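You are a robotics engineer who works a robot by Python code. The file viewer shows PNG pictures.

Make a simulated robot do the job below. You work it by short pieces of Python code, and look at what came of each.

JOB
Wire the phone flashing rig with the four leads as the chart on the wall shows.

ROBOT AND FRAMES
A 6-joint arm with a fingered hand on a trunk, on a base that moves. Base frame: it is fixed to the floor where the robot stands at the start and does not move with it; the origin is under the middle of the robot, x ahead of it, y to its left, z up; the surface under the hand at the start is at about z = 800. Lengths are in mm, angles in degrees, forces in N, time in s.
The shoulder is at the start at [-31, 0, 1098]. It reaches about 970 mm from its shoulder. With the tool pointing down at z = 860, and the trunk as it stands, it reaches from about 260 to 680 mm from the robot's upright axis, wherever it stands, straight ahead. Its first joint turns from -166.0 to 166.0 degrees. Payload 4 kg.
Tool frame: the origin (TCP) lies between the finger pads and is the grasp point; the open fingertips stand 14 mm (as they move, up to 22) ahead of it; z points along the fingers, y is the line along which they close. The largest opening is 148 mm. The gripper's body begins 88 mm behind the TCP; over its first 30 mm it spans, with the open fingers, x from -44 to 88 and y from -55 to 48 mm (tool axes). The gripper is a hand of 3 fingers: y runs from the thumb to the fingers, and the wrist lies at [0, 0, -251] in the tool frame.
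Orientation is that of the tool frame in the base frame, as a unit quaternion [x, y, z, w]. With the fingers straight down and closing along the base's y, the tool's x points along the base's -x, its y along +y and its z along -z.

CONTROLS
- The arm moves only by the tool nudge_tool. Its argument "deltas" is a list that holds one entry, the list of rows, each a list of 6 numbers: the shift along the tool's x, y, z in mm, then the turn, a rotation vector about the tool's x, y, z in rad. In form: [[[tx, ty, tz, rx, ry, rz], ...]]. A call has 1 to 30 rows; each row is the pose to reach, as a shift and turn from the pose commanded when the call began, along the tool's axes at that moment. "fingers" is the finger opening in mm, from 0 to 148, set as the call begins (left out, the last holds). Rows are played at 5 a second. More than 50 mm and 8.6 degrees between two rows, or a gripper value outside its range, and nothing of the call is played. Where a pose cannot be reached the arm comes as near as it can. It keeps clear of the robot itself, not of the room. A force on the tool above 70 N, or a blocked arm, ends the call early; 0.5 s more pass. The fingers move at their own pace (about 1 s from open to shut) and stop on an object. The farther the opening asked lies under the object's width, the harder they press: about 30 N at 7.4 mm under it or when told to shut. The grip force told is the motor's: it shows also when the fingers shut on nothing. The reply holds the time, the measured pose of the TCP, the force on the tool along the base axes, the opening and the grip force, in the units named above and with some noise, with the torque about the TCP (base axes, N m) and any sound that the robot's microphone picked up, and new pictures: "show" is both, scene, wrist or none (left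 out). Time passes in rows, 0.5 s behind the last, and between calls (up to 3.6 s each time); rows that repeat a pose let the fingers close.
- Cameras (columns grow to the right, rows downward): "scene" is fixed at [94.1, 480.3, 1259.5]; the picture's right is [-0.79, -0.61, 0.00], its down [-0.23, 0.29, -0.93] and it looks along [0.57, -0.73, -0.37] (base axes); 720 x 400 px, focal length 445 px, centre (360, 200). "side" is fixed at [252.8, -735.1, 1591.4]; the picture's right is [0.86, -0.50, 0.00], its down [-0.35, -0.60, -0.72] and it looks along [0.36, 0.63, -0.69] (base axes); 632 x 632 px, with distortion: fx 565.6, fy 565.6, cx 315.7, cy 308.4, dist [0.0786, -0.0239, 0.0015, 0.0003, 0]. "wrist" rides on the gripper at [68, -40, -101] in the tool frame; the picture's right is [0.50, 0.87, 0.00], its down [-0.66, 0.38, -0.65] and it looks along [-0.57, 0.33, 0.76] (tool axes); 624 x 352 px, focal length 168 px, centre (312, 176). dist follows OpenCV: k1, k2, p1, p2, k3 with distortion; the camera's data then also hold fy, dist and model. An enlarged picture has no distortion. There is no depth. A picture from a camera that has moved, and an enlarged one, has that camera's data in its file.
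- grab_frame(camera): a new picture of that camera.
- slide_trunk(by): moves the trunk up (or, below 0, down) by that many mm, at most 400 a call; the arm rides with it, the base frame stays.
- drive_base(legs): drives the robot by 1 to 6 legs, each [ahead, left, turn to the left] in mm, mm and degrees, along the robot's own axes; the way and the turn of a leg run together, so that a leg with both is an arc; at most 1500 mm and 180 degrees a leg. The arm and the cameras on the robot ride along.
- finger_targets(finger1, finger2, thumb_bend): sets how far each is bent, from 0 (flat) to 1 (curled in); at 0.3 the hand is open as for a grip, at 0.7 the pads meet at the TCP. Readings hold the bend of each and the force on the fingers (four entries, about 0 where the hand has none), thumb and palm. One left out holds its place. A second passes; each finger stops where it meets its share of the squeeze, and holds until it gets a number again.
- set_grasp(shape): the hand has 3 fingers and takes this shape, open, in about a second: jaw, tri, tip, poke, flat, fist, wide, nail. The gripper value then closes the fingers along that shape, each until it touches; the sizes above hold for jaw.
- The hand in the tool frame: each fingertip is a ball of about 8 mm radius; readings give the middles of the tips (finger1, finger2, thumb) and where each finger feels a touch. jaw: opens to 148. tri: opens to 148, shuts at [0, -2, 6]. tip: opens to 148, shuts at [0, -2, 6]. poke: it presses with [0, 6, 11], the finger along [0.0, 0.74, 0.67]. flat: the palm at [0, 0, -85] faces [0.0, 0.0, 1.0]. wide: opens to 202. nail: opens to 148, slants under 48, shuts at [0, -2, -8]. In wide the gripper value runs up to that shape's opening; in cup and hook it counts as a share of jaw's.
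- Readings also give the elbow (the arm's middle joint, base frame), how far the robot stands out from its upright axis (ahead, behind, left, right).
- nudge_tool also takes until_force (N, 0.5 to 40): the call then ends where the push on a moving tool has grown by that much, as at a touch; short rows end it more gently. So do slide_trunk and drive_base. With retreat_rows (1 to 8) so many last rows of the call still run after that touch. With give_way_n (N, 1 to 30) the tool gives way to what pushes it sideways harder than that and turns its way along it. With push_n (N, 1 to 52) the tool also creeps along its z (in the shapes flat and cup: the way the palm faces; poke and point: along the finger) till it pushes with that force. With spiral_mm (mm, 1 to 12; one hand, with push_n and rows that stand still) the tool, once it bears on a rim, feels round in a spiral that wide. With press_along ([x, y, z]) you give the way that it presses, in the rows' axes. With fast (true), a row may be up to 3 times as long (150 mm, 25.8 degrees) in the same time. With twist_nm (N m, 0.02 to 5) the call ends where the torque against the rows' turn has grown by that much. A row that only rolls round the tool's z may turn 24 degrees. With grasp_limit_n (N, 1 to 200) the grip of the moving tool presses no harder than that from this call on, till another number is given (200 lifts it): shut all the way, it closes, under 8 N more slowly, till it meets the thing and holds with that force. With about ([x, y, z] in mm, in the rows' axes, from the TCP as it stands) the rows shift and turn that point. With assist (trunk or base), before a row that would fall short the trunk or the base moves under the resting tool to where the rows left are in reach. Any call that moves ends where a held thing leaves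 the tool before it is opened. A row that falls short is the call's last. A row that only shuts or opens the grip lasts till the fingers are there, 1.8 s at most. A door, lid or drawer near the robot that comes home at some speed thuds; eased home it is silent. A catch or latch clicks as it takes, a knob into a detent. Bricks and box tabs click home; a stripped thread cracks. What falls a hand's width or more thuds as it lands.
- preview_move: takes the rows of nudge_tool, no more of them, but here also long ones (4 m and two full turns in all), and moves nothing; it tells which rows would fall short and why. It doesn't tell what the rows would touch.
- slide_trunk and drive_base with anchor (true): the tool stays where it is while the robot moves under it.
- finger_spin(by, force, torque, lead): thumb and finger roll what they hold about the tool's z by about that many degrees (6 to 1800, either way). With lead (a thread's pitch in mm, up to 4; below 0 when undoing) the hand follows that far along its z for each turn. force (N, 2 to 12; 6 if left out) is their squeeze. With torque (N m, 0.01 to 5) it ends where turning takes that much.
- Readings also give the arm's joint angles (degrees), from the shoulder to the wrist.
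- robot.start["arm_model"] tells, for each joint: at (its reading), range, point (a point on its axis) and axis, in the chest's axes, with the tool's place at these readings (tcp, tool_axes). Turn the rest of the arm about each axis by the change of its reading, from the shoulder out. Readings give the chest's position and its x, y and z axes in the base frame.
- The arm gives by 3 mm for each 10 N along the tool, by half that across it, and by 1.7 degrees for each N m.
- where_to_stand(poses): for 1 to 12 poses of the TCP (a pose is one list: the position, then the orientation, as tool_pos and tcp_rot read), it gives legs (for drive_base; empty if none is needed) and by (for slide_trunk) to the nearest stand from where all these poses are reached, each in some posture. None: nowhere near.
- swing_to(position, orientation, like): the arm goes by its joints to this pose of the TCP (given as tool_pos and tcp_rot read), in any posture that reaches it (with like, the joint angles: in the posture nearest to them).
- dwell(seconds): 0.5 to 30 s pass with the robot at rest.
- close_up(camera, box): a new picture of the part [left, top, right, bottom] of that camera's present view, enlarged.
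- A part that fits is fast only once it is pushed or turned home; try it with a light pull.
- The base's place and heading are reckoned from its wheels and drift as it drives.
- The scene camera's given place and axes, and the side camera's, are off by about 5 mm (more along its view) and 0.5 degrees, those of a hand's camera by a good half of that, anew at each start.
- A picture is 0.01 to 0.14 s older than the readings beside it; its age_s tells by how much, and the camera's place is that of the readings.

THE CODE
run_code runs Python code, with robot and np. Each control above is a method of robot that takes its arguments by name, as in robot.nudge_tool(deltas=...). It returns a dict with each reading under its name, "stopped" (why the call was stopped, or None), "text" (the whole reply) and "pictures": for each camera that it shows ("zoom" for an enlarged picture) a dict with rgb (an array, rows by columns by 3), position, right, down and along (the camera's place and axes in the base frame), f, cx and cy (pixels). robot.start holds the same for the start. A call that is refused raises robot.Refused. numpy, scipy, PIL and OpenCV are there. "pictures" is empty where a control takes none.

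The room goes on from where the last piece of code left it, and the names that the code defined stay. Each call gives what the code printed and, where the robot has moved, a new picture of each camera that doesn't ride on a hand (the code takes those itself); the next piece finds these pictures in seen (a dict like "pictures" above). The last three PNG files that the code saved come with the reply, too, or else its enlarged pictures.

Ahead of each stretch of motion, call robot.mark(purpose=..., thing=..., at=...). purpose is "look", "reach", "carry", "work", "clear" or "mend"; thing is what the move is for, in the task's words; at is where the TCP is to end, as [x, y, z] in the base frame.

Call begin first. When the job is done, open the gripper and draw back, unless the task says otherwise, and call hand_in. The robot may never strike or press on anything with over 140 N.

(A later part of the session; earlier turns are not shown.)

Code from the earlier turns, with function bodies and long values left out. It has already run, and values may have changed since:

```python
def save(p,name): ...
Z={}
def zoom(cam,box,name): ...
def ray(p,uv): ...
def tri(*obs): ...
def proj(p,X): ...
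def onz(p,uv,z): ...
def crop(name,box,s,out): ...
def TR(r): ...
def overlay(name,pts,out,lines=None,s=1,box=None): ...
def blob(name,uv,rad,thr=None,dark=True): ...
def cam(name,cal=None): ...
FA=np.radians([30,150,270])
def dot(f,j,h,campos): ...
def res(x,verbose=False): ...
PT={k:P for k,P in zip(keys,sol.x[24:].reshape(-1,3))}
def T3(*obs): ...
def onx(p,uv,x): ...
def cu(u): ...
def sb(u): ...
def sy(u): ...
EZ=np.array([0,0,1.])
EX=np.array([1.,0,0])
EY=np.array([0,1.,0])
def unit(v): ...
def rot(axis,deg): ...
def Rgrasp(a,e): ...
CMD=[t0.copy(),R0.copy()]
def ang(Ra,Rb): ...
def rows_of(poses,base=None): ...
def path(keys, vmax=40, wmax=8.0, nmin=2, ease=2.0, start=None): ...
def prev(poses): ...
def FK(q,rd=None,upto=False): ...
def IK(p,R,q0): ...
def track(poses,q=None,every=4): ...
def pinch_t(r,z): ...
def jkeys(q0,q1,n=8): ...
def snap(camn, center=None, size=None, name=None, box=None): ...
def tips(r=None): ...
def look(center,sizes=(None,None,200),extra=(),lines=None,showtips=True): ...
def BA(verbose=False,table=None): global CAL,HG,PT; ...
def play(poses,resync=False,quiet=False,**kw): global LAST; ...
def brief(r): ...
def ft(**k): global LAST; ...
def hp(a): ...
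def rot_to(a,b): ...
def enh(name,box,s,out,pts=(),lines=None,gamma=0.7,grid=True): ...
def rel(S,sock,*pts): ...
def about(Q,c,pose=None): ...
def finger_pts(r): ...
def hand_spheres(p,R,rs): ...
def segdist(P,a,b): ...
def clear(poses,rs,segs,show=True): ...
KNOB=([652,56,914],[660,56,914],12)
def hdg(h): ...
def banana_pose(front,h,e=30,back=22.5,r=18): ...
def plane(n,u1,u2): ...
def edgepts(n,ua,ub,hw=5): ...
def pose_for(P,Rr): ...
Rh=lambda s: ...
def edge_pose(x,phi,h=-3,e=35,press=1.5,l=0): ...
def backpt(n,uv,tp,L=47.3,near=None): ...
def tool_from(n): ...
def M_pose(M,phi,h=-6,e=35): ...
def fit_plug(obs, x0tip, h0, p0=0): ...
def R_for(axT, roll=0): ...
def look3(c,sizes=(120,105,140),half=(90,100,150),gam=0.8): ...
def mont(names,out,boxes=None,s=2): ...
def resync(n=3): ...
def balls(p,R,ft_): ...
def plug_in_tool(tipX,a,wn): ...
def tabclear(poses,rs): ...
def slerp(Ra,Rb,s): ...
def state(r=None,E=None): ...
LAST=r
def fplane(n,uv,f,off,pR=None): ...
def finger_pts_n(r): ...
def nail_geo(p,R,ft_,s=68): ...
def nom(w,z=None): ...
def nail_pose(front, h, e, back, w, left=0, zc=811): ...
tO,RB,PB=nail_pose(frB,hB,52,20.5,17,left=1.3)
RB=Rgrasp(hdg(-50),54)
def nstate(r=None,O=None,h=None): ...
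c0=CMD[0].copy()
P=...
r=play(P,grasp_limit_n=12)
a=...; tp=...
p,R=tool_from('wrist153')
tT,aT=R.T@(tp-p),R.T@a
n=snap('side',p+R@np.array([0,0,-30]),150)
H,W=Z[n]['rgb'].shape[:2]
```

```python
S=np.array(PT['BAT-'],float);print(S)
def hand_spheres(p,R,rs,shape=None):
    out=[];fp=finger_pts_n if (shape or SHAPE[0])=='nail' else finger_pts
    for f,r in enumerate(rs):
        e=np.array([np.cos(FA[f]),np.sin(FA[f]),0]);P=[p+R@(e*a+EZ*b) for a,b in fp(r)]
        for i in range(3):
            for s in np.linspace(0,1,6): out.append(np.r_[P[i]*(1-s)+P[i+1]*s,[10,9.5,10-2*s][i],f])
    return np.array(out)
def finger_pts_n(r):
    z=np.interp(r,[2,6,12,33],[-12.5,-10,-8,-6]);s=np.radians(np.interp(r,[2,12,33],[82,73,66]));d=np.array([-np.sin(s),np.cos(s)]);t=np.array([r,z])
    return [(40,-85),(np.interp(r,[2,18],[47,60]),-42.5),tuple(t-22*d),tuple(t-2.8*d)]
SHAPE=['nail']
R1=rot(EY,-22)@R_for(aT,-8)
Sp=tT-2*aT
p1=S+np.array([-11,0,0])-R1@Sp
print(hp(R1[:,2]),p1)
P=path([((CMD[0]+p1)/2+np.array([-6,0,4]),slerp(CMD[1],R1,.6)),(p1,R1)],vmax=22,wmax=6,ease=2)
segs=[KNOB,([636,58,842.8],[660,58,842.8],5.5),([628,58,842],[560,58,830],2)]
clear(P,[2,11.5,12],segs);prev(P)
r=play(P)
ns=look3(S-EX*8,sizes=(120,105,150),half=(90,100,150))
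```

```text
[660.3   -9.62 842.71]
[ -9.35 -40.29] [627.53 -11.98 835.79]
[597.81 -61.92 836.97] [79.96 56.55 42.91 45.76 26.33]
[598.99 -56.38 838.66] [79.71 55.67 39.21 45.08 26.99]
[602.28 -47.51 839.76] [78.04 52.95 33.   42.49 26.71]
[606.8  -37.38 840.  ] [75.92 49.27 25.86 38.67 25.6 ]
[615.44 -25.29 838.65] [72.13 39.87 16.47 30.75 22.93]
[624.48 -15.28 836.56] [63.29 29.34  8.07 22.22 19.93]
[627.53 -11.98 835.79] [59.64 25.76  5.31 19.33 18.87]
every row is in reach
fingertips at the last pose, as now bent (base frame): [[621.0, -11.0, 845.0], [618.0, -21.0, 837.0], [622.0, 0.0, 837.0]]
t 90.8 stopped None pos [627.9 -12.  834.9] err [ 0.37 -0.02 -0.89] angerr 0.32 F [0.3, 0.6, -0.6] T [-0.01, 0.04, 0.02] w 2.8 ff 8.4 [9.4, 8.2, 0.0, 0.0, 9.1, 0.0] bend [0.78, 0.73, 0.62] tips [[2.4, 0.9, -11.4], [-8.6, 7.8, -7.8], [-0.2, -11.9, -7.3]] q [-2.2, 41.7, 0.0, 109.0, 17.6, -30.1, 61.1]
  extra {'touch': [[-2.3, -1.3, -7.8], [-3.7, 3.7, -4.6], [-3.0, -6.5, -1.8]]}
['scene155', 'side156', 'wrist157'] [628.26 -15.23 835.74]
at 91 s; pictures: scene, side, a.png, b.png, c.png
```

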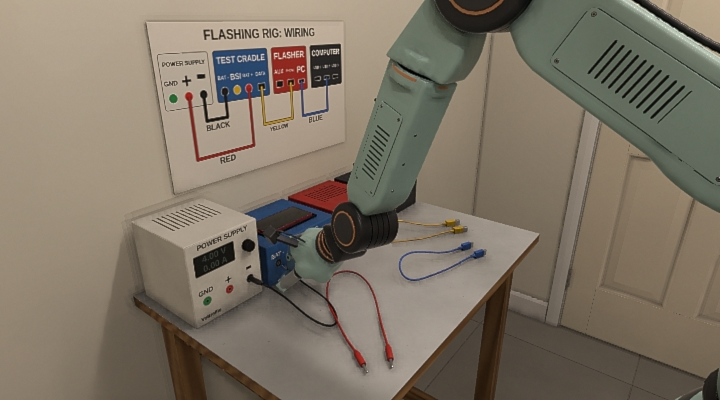

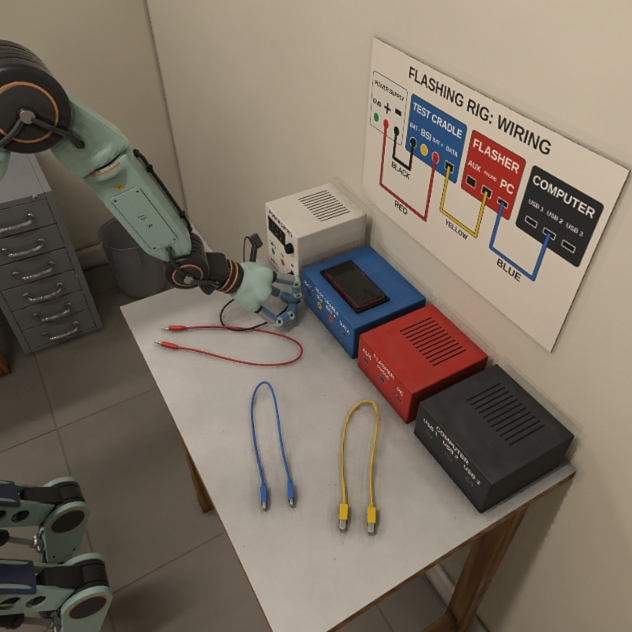

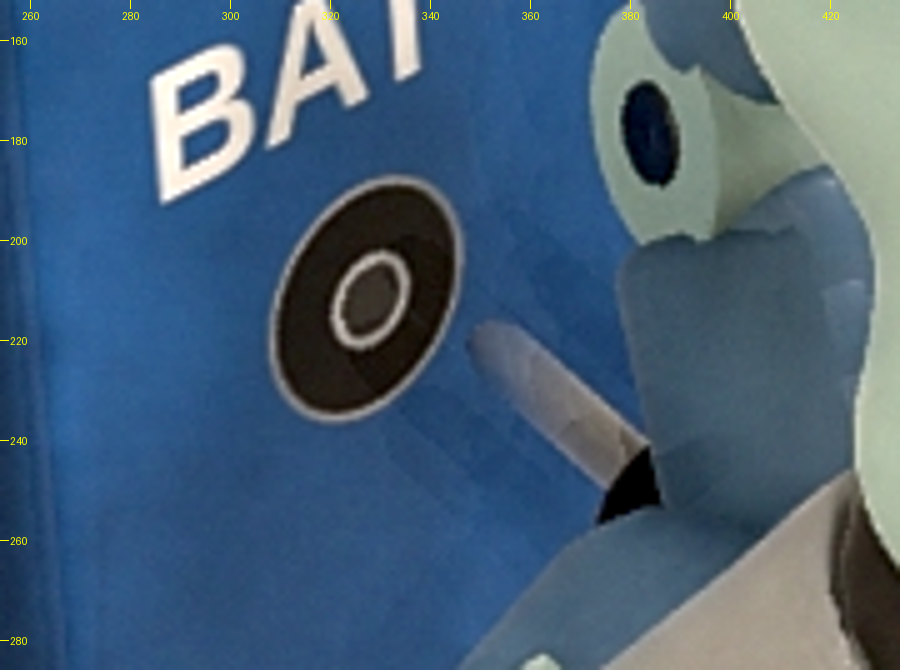

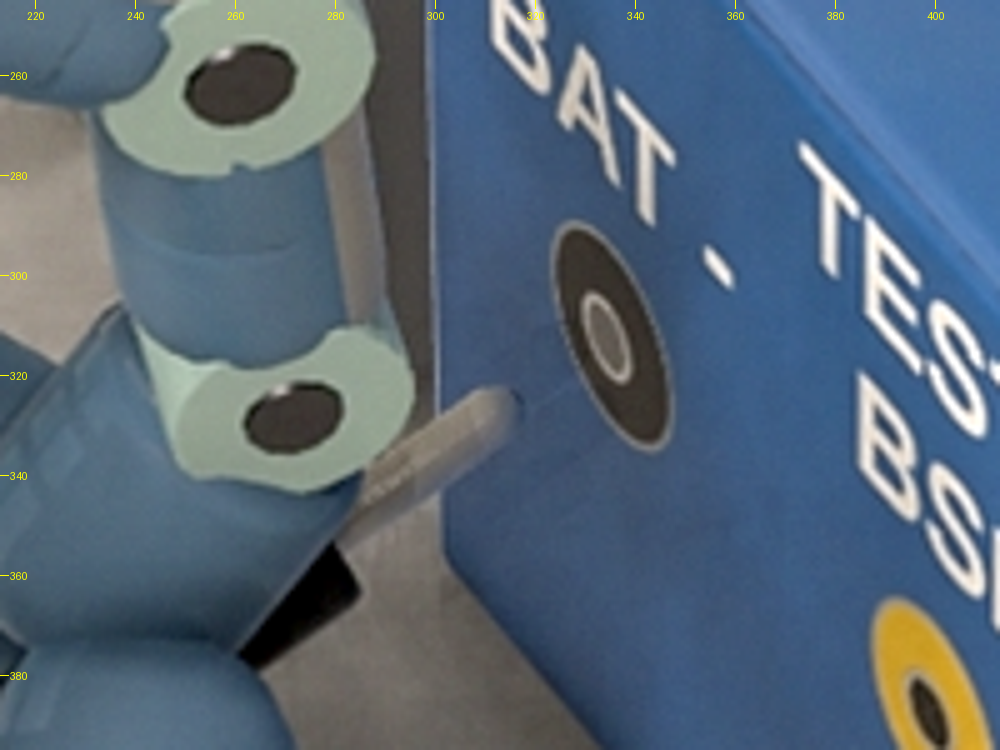

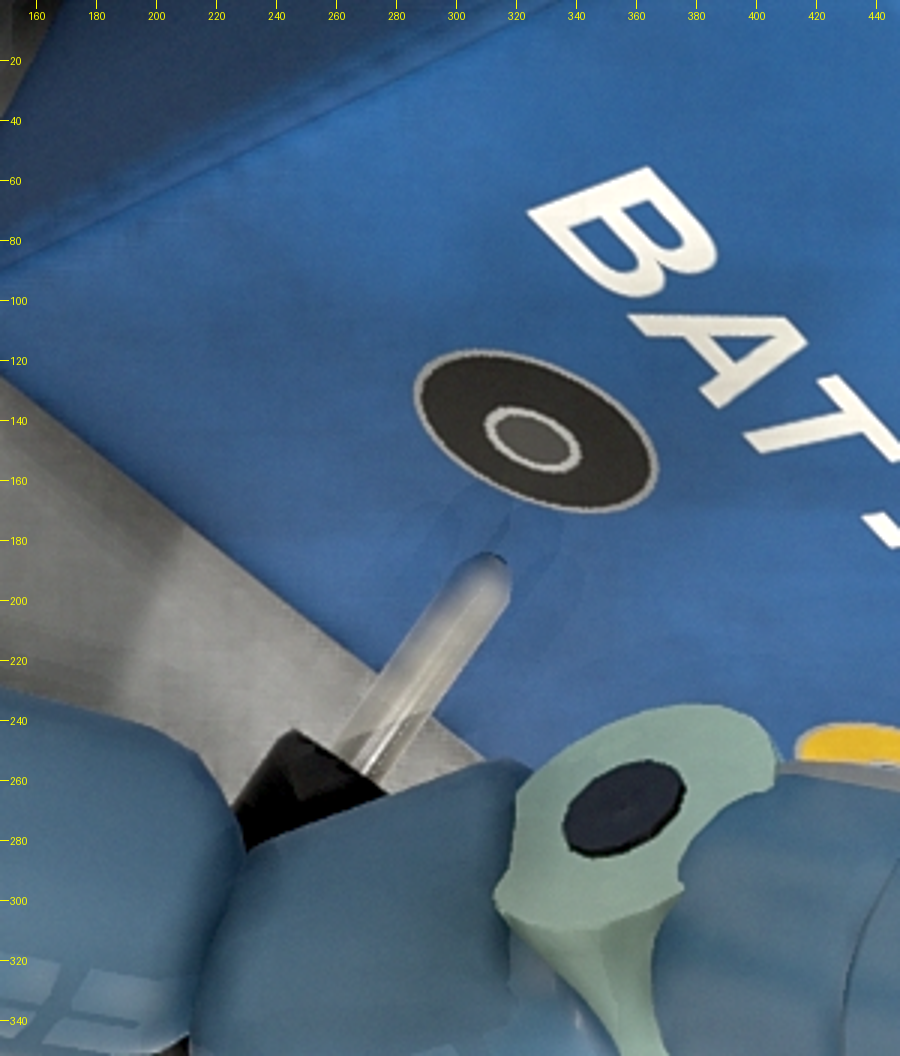

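```python
o=rel(S,[('scene155',(328,212)),('side156',(334.5,312.5)),('wrist157',(325.5,146.5))],
 [('scene155',(349.5,218)),('side156',(315.5,325)),('wrist157',(312.5,185.5))],
 [('scene155',(349.5,218)),('side156',(315.5,325))],
 [('scene155',(379,245)),('side156',(282,348)),('wrist157',(267,256))])
print(hp(o[0]-o[2]),np.linalg.norm(o[0]-o[2]))
print('predicted tip',CMD[0]+CMD[1]@tT-S)
```

```text
{'scene155': array([-0.78, -0.45]), 'side156': array([ 0.57, -0.56]), 'wrist157': array([-10.47,  -3.8 ])}
[652.45 -11.09 842.28] rel [-7.85 -1.48 -0.44] [0.36 0.32 0.41]
[652.23 -11.35 842.45] rel [-8.07 -1.73 -0.26] [0.2 0.2]
[639.04 -11.08 837.6 ] rel [-21.25  -1.46  -5.11] [0.32 0.51 0.78]
[-0.06 19.23] 14.19609175926341
predicted tip [-9.15  0.    0.75]
at 91 s; pictures: none, as the robot has not moved
```

```python
robot.mark(purpose='work',thing='black lead: push the plug into the cradle BAT- socket',at=[650,-10,843])
c0=CMD[0]+np.array([0,1.55,0.8]);Rr=CMD[1].copy()
P=[(c0+EX*x-np.array([0,1.55,0.8])*k,Rr) for x,k in ((2.5,.3),(5.5,0),(8,0),(9.8,0),(11.3,0),(12.5,0))]
r=play(P,until_force=3.5)
print('advance',CMD[0]-c0)
ns=look3(S-EX*6,sizes=(120,105,150),half=(90,100,150))
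```

```text
t 92.7 stopped stopped in row 6: the force on the tool changed by as much as was asked; the commanded pose now lies on the row's line, as far along as the tool got pos [638.2 -11.3 837. ] err [ 0.   -0.87  0.41] angerr 0.32 F [-0.7, 0.2, 0.5] T [0.03, -0.01, 0.0] w 1.9 ff 9.8 [10.3, 10.0, 0.1, 0.0, 10.8, 0.0] bend [0.78, 0.73, 0.62] tips [[2.4, 0.9, -11.4], [-7.5, 8.3, -8.8], [-0.2, -11.9, -7.3]] q [-2.3, 42.2, 0.0, 106.9, 18.8, -28.6, 60.0]
  extra {'touch': [[-2.2, -1.4, -7.0], [-3.9, 2.6, -3.2], [-3.0, -7.0, -2.4]]}
advance [10.67  0.    0.  ]
['scene158', 'side159', 'wrist160'] [638.63 -11.96 835.61]
at 93 s; pictures: scene, side, a.png, b.png, c.png
```

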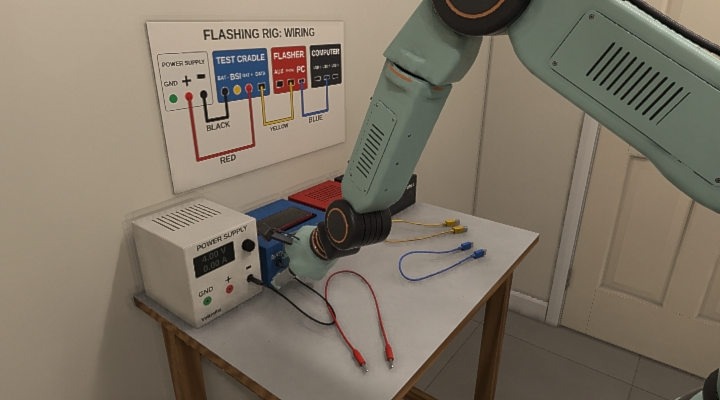

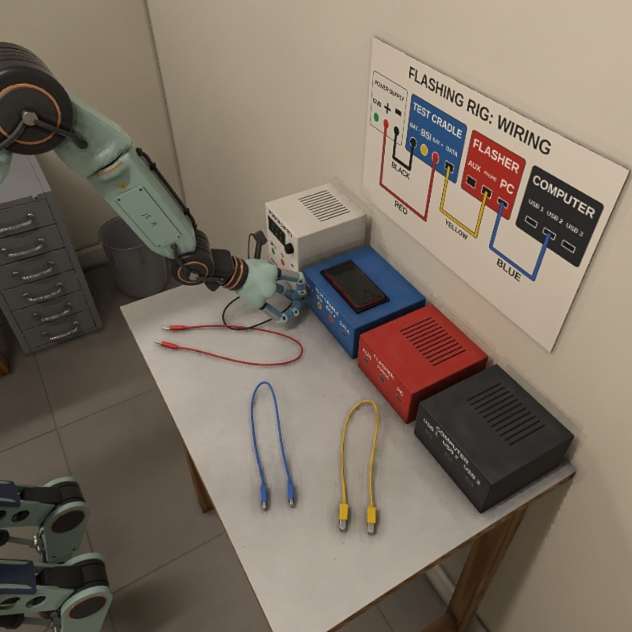

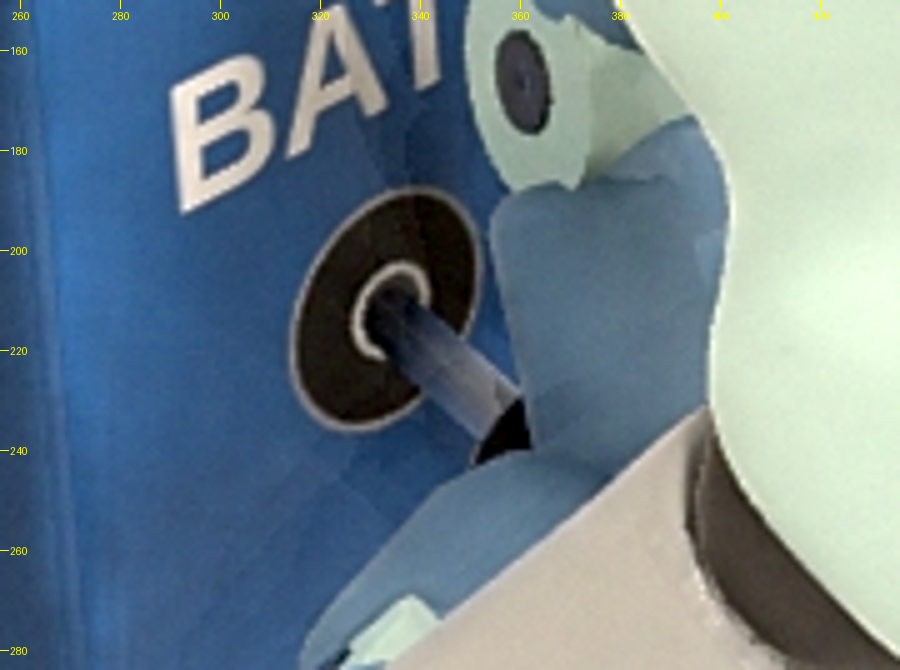

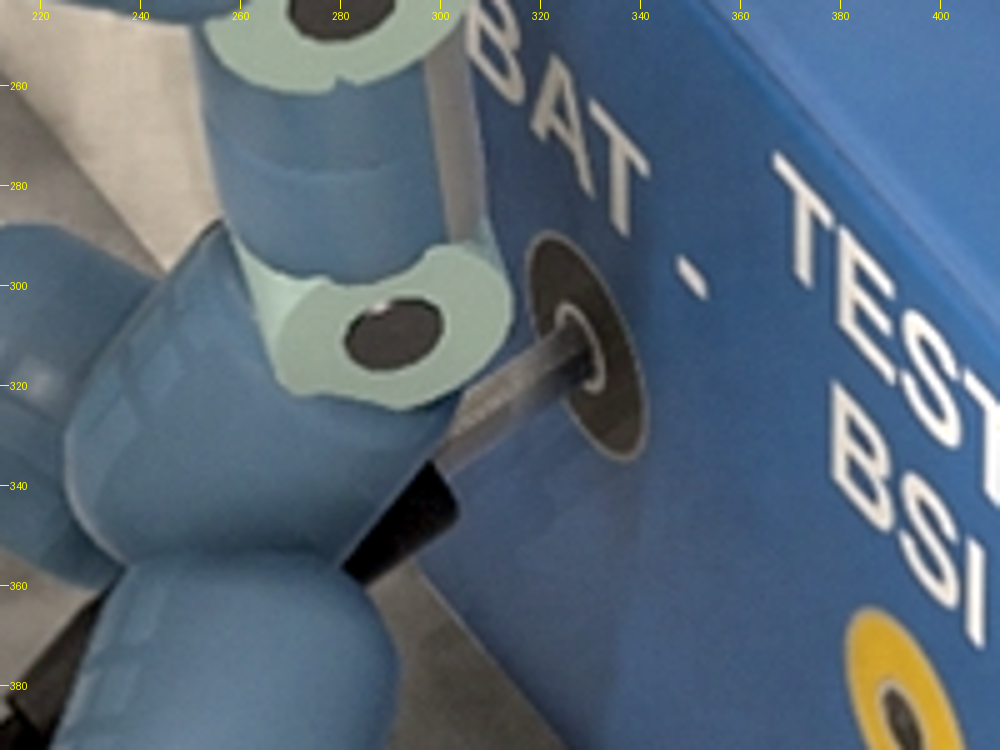

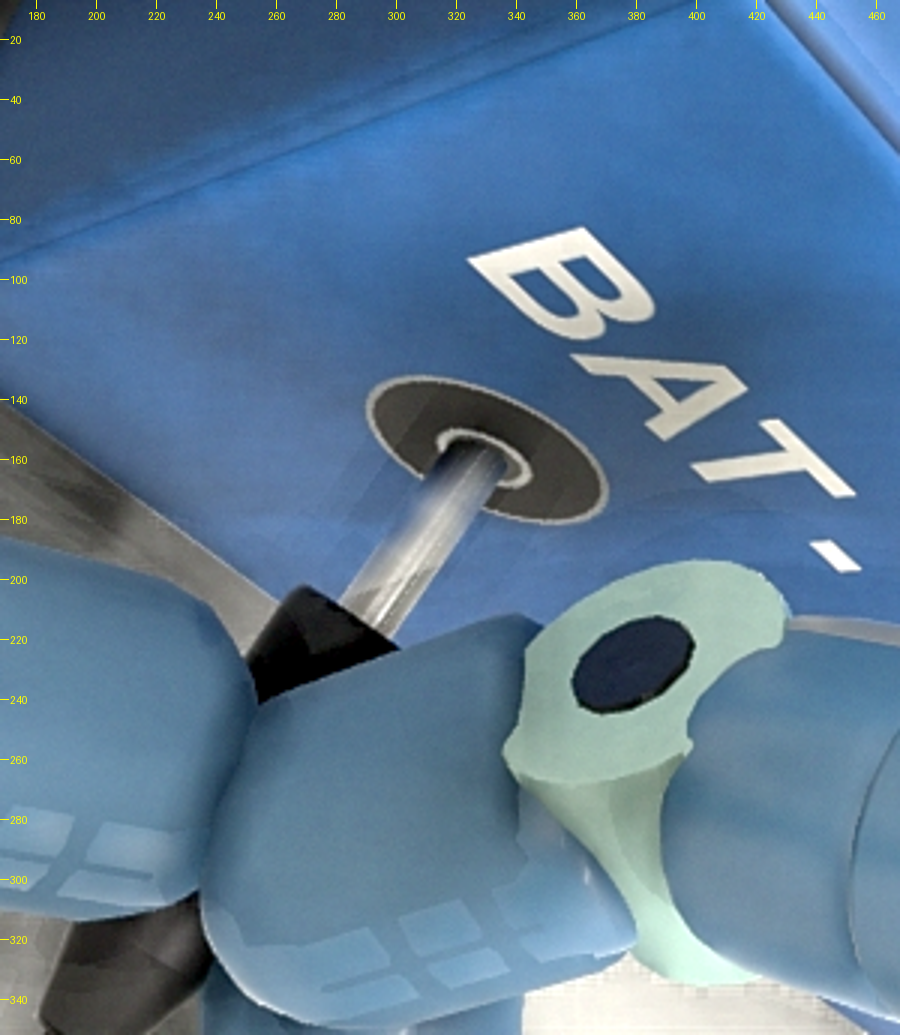

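```python
Cp=tT-30*aT
C0=CMD[0]+CMD[1]@Cp;Ra=CMD[1].copy();print(C0)
P=[]
for s,dx in ((0.05,1.6),(.2,2.0),(.42,2.2),(.65,2.6),(.86,3.3),(1.0,4.2)):
    Rr=rot(EY,-12*s)@Ra;P.append((C0+np.array([dx,0,11.3*s])-Rr@Cp,Rr))
print(hp(P[-1][1][:,2]));clear(P[-1:],[4,11.5,12],segs)
r=play(P,until_force=11)
ns=look3(S-EX*10,sizes=(120,105,170),half=(100,100,170))
```

```text
[634.    -8.07 833.02]
[ -8.1  -28.43]
[641.57 -10.43 848.69] [54.73 16.1   6.66  9.85 26.06]
t 94.3 stopped stopped in row 6: the held thing left the tool; the commanded pose is now the measured one pos [640.4  -9.6 844.2] err [0. 0. 0.] angerr 0.00 F [1.1, -0.2, -0.1] T [0.0, -0.02, 0.01] w 0.1 ff 10.5 [0.0, 0.0, 0.0, 0.1, 0.0, 0.0] bend [0.75, 0.73, 0.64] tips [[5.3, 2.9, -8.1], [-7.1, 4.5, -5.8], [0.3, -8.0, -6.4]] q [-2.4, 43.8, 0.0, 109.5, 14.0, -40.3, 65.5]
['scene161', 'side162', 'wrist163'] [640.82 -13.09 844.63]
at 94 s; pictures: scene, side, a.png, b.png, c.png
```

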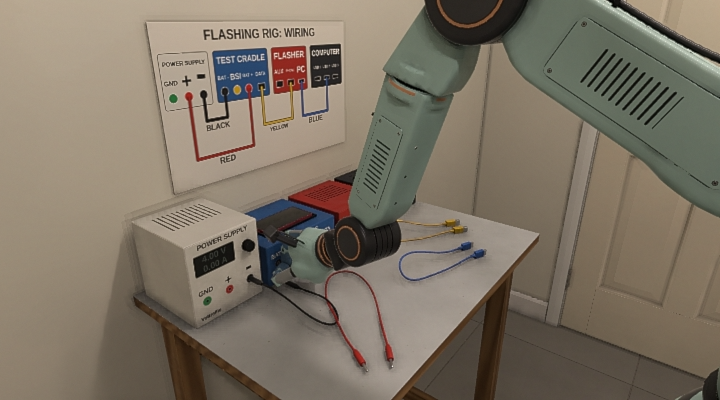

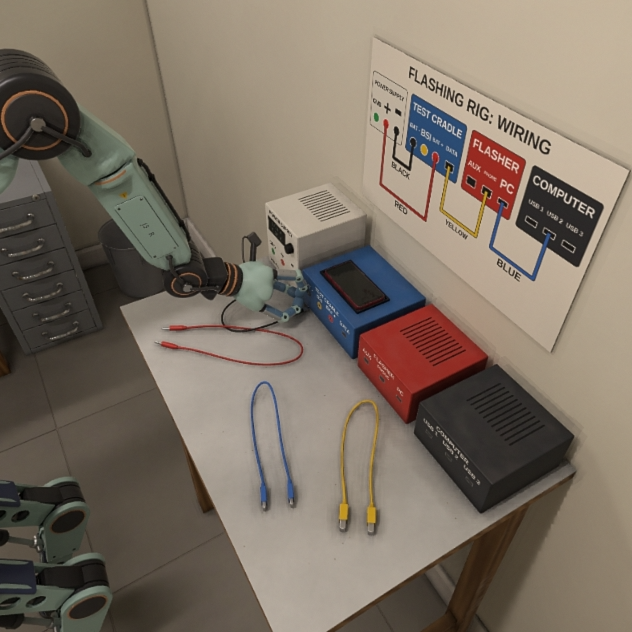

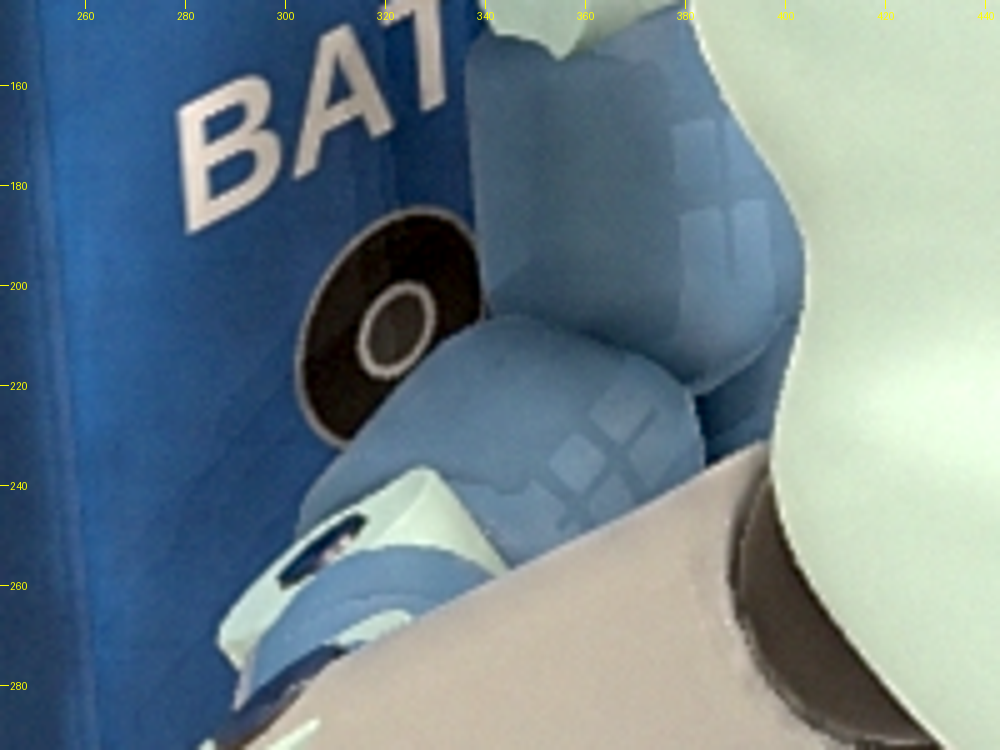

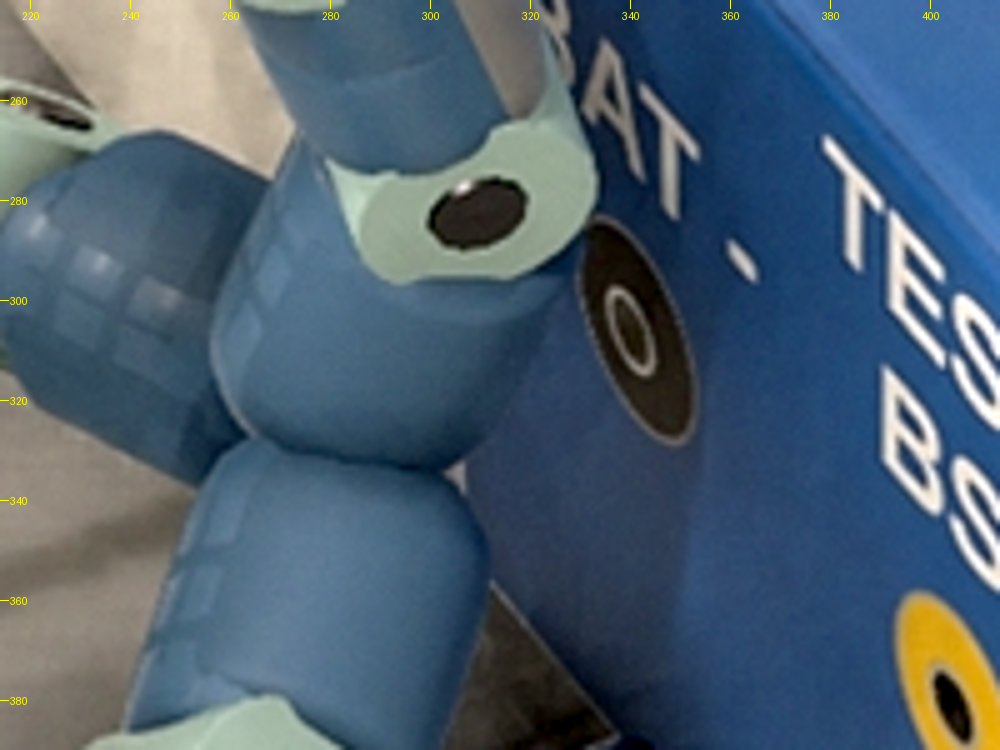

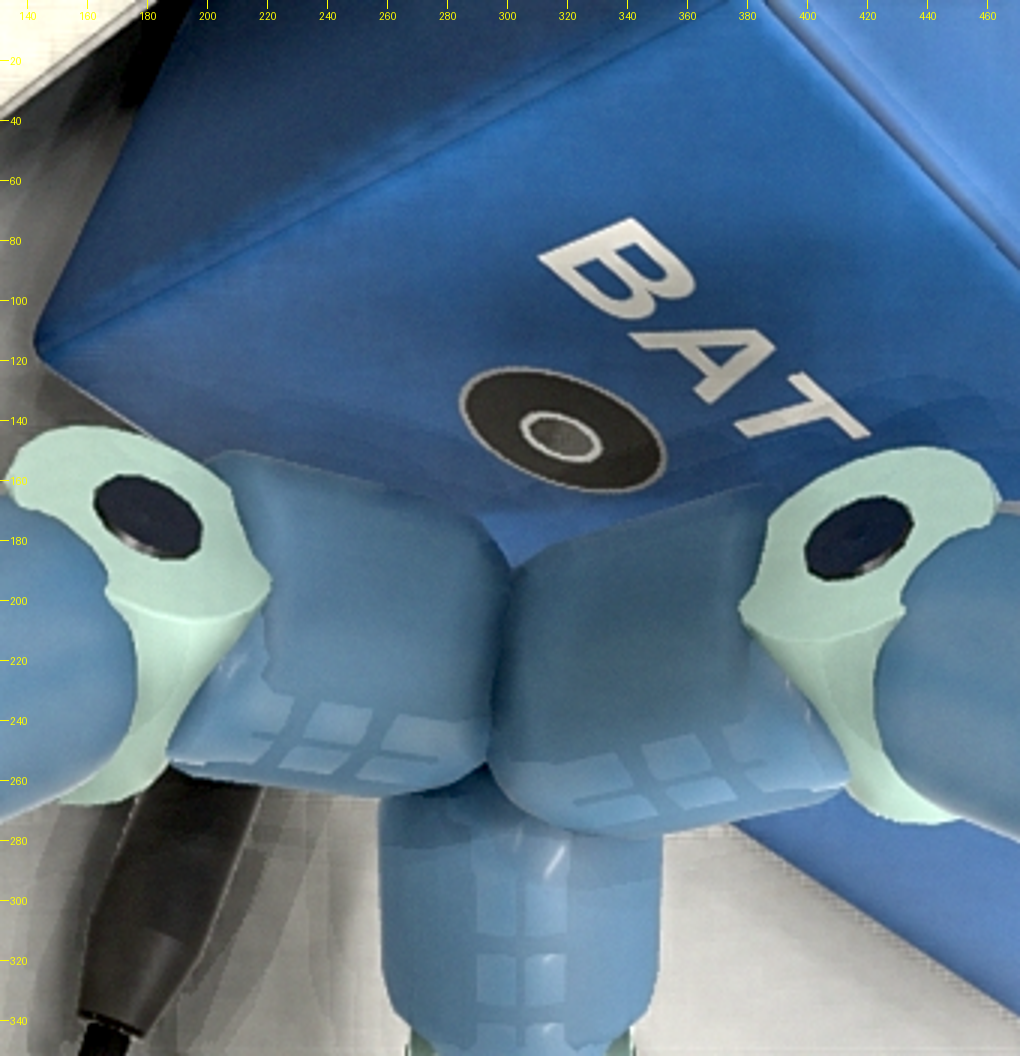

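```python
n1=snap('side',[630,0,810],105);enh(n1,(150,170,480,450),4,'a.png')
n2=snap('scene',[630,0,806],120);enh(n2,(160,60,560,360),3,'b.png')
n3=snap('wrist');enh(n3,(150,100,450,352),4,'c.png');print(n1,n2,n3)
```

```text
side164 scene165 wrist166
at 94 s; pictures: a.png, b.png, c.png
```

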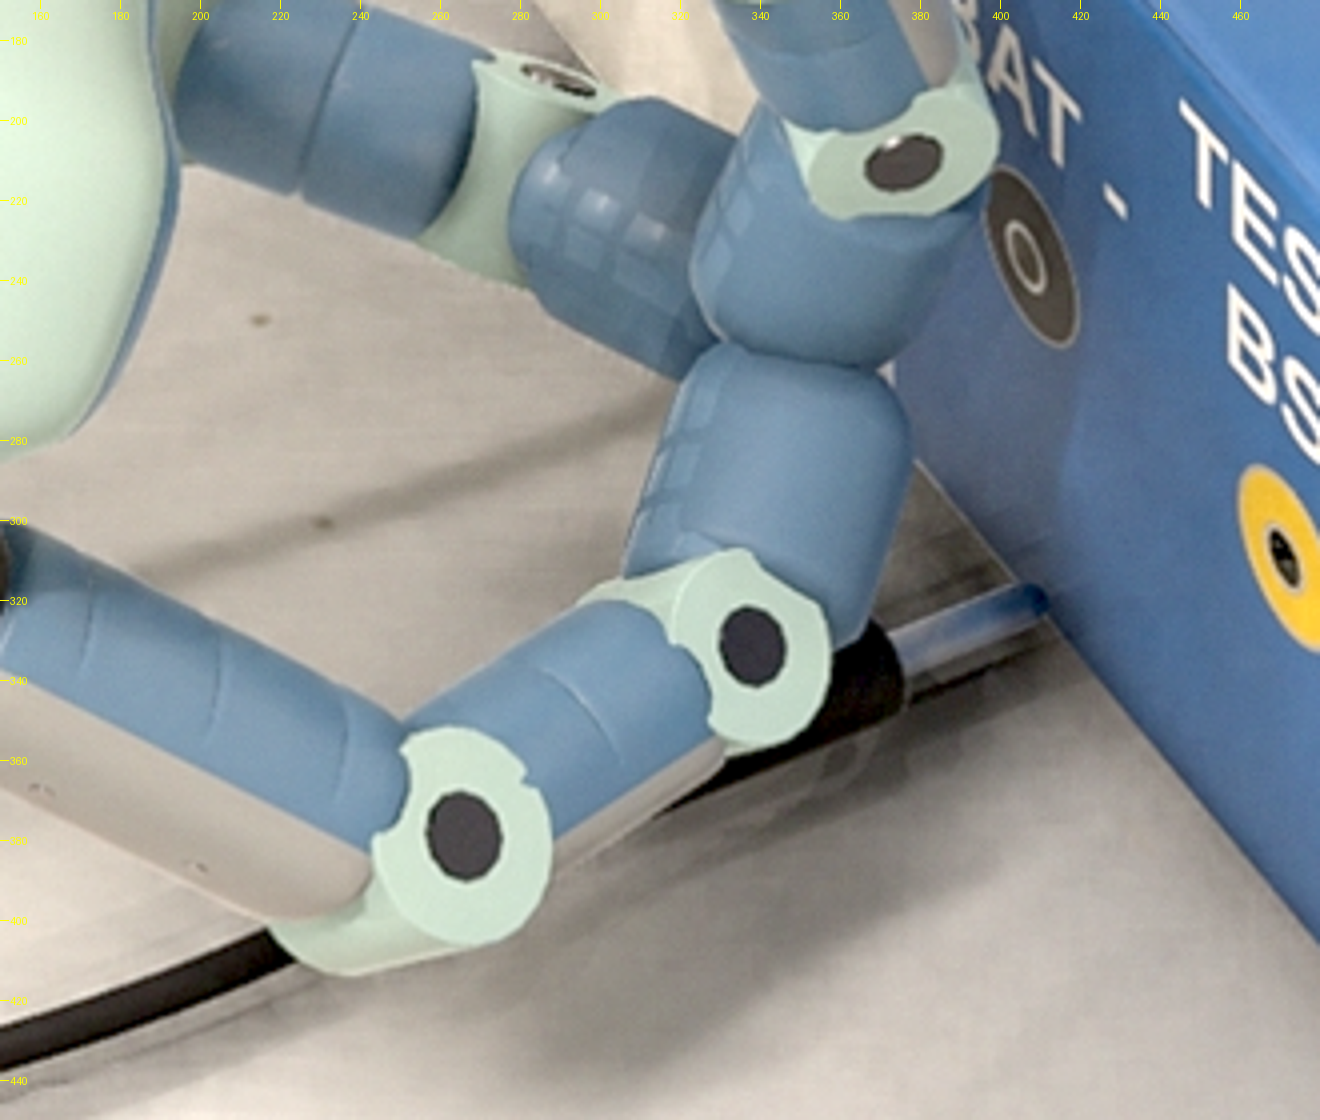

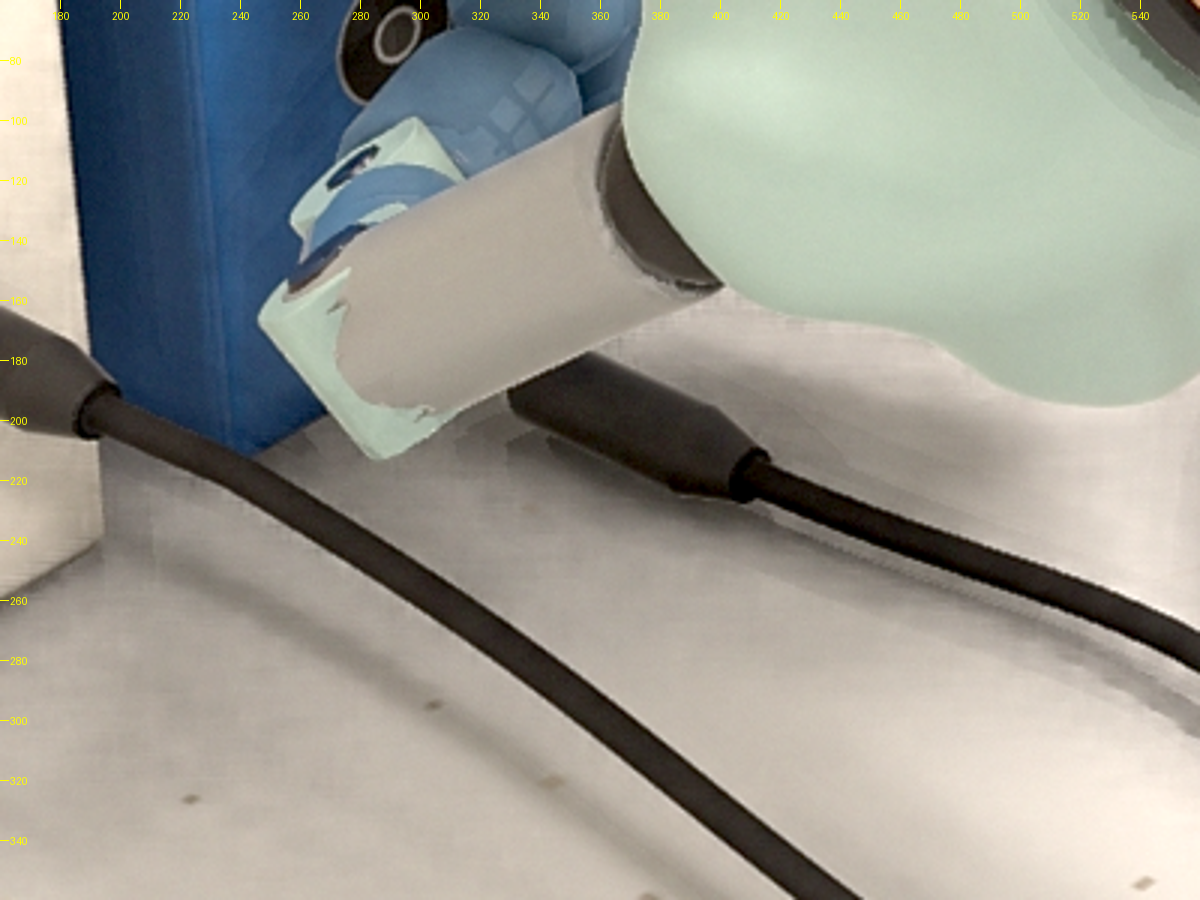

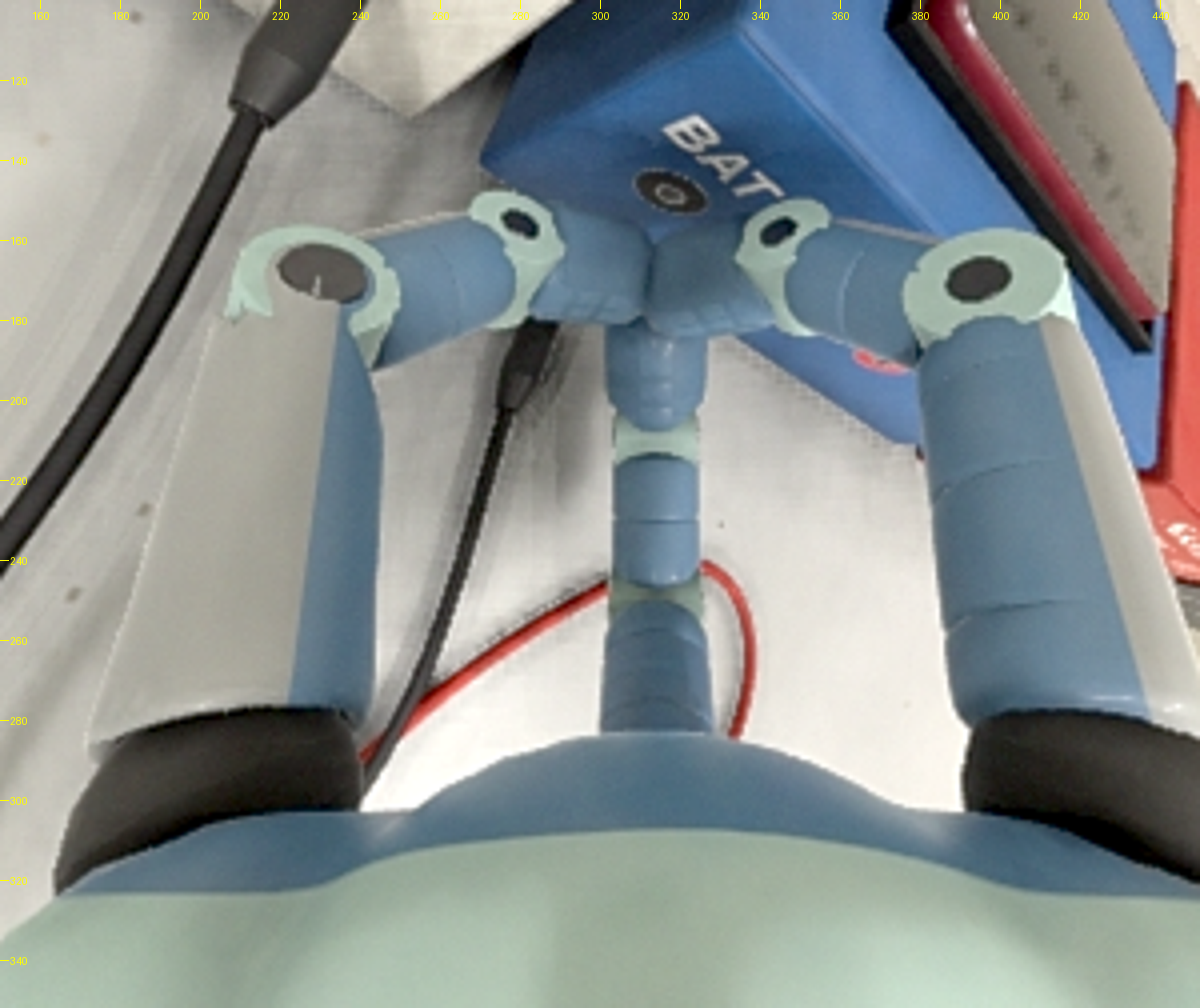

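```python
T_=onz(cam('side164'),(412,319.5),805.7);F_=onz(cam('side164'),(373,335),805.7);Bk=onz(cam('scene165'),(410,218),805.7);print(T_,F_,Bk,onz(cam('wrist166'),(277,201),805.7),hp(T_-Bk),np.linalg.norm(T_-Bk))
def nail_geo(p,R,ft_,s=73):
    out=[]
    for f,m in enumerate(ft_):
        e=np.array([np.cos(FA[f]),np.sin(FA[f]),0]);tn=np.cross(EZ,e);d=-np.sin(np.radians(s))*e+np.cos(np.radians(s))*EZ;n=np.cos(np.radians(s))*e+np.sin(np.radians(s))*EZ
        c=np.array(m,float)-2.8*d
        out.append(dict(ball=p+R@c,joint=p+R@(c-19.2*d),c1=p+R@(c+11*d+5.5*n+5*tn),c2=p+R@(c+11*d+5.5*n-5*tn)))
    return out
def nail_pose(front,h,e,back,ft_,left=0,zc=810):
    R=Rgrasp(hdg(h),e);g=nail_geo(np.zeros(3),R,ft_);mid=(g[1]['ball']+g[2]['ball'])/2
    P=np.array(front,float)-hdg(h)*back+hdg(h+90)*left;P[2]=zc
    return P-mid,R,P
hB=hp(T_-Bk)[0];frB=(T_+Bk)/2+hdg(hB)*8.65
closed=[[5.3,2.9,-8.1],[-7.1,4.1,-6.5],[0,-8,-6.5]]
for e in (35,40,45):
    p,R,_=nail_pose(frB,hB,e,16,closed,zc=817)
    print(e,p)
    for g in nail_geo(p,R,closed): print({k:np.round([(v-frB)@hdg(hB),(v-frB)@hdg(hB+90),v[2]-800.2],1).tolist() for k,v in g.items()})
    clear([(p,R)],[6,8,8],segs)
```

```text
[660.45 -12.   805.7 ] [645.42 -11.95 805.7 ] [613.34 -12.26 805.7 ] [613.88 -13.38 805.7 ] [0.31 0.  ] 47.107386706002195
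35 [638.63 -12.03 817.22]
{'ball': [-9.2, 0.2, 29.3], 'joint': [-3.3, 0.2, 47.5], 'c1': [-7.4, -4.8, 17.1], 'c2': [-7.4, 5.2, 17.1]}
{'ball': [-16.0, -9.3, 16.8], 'joint': [-25.9, -25.2, 12.5], 'c1': [-9.0, 0.9, 12.0], 'c2': [-4.0, -4.1, 19.1]}
{'ball': [-16.0, 9.3, 16.8], 'joint': [-25.8, 25.2, 12.5], 'c1': [-4.0, 4.1, 19.2], 'c2': [-9.0, -0.9, 12.1]}
[638.63 -12.03 817.22] [55.36 39.3  16.52  6.89  2.95]
40 [638.61 -12.03 816.42]
{'ball': [-8.2, 0.2, 28.6], 'joint': [-0.7, 0.2, 46.3], 'c1': [-7.4, -4.8, 16.4], 'c2': [-7.4, 5.2, 16.4]}
{'ball': [-16.0, -9.3, 16.8], 'joint': [-26.2, -25.2, 13.3], 'c1': [-9.5, 0.9, 11.4], 'c2': [-3.9, -4.1, 18.0]}
{'ball': [-16.0, 9.3, 16.8], 'joint': [-26.2, 25.2, 13.4], 'c1': [-3.8, 4.1, 18.1], 'c2': [-9.4, -0.9, 11.5]}
[638.61 -12.03 816.42] [54.31 38.34 15.7   4.23  3.94]
45 [638.53 -12.03 815.63]
{'ball': [-7.2, 0.2, 27.9], 'joint': [1.9, 0.2, 44.9], 'c1': [-7.5, -4.8, 15.6], 'c2': [-7.5, 5.2, 15.6]}
{'ball': [-16.0, -9.3, 16.8], 'joint': [-26.5, -25.2, 14.2], 'c1': [-10.0, 0.9, 10.9], 'c2': [-3.8, -4.1, 17.0]}
{'ball': [-16.0, 9.3, 16.8], 'joint': [-26.4, 25.2, 14.3], 'c1': [-3.8, 4.1, 17.1], 'c2': [-9.9, -0.9, 10.9]}
[638.53 -12.03 815.63] [53.27 37.21 14.55  1.69  4.94]
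at 94 s; pictures: none, as the robot has not moved
```

```python
CMD[0]=CMD[0]+np.array([0.2,-1.5,0])
pD,RD,PB=nail_pose(frB,0,39,22,nom(13,-8.2),zc=814)
robot.mark(purpose='mend',thing='black lead, fallen plug: draw it back from the cradle and pick it up again',at=list(map(float,pD)))
P=path([(CMD[0]+np.array([-7,0,-8]),slerp(CMD[1],RD,.4)),(pD+EZ*8,RD)],vmax=9,wmax=5,ease=1.5)
clear(P,[14.5]*3,segs)
r=play(P,fingers=13)
ns=look3(PB,sizes=(120,105,170),half=(110,130,190))
```

```text
[638.69 -11.1  842.77] [56.77 17.3   3.63  5.07 20.84]
[634.49 -11.1  838.72] [55.85 22.88  2.59  7.97 18.25]
[633.61 -11.14 834.09] [53.79 26.9   2.61  7.5  15.25]
[633.96 -11.44 829.28] [51.92 30.85  4.7   5.9  12.07]
[635.19 -11.89 824.71] [50.54 34.49  8.14  3.64  9.01]
[635.96 -12.08 823.  ] [50.11 35.74  9.66  2.51  7.85]
t 95.8 stopped None pos [636.4 -10.9 824.6] err [0.44 1.18 1.6 ] angerr 0.26 F [0.4, 0.2, 0.2] T [-0.02, 0.0, 0.04] w 12.1 ff 0.1 [0.1, 0.1, 0.0, 0.1, 0.0, 0.1] bend [0.72, 0.72, 0.6] tips [[11.7, 6.8, -7.6], [-12.7, 7.7, -7.8], [1.0, -13.9, -8.0]] q [1.2, 43.9, 0.0, 107.5, -1.8, -31.1, 60.8]
['scene167', 'side168', 'wrist169'] [636.8  -12.44 822.87]
at 96 s; pictures: scene, side, a.png, b.png, c.png
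```

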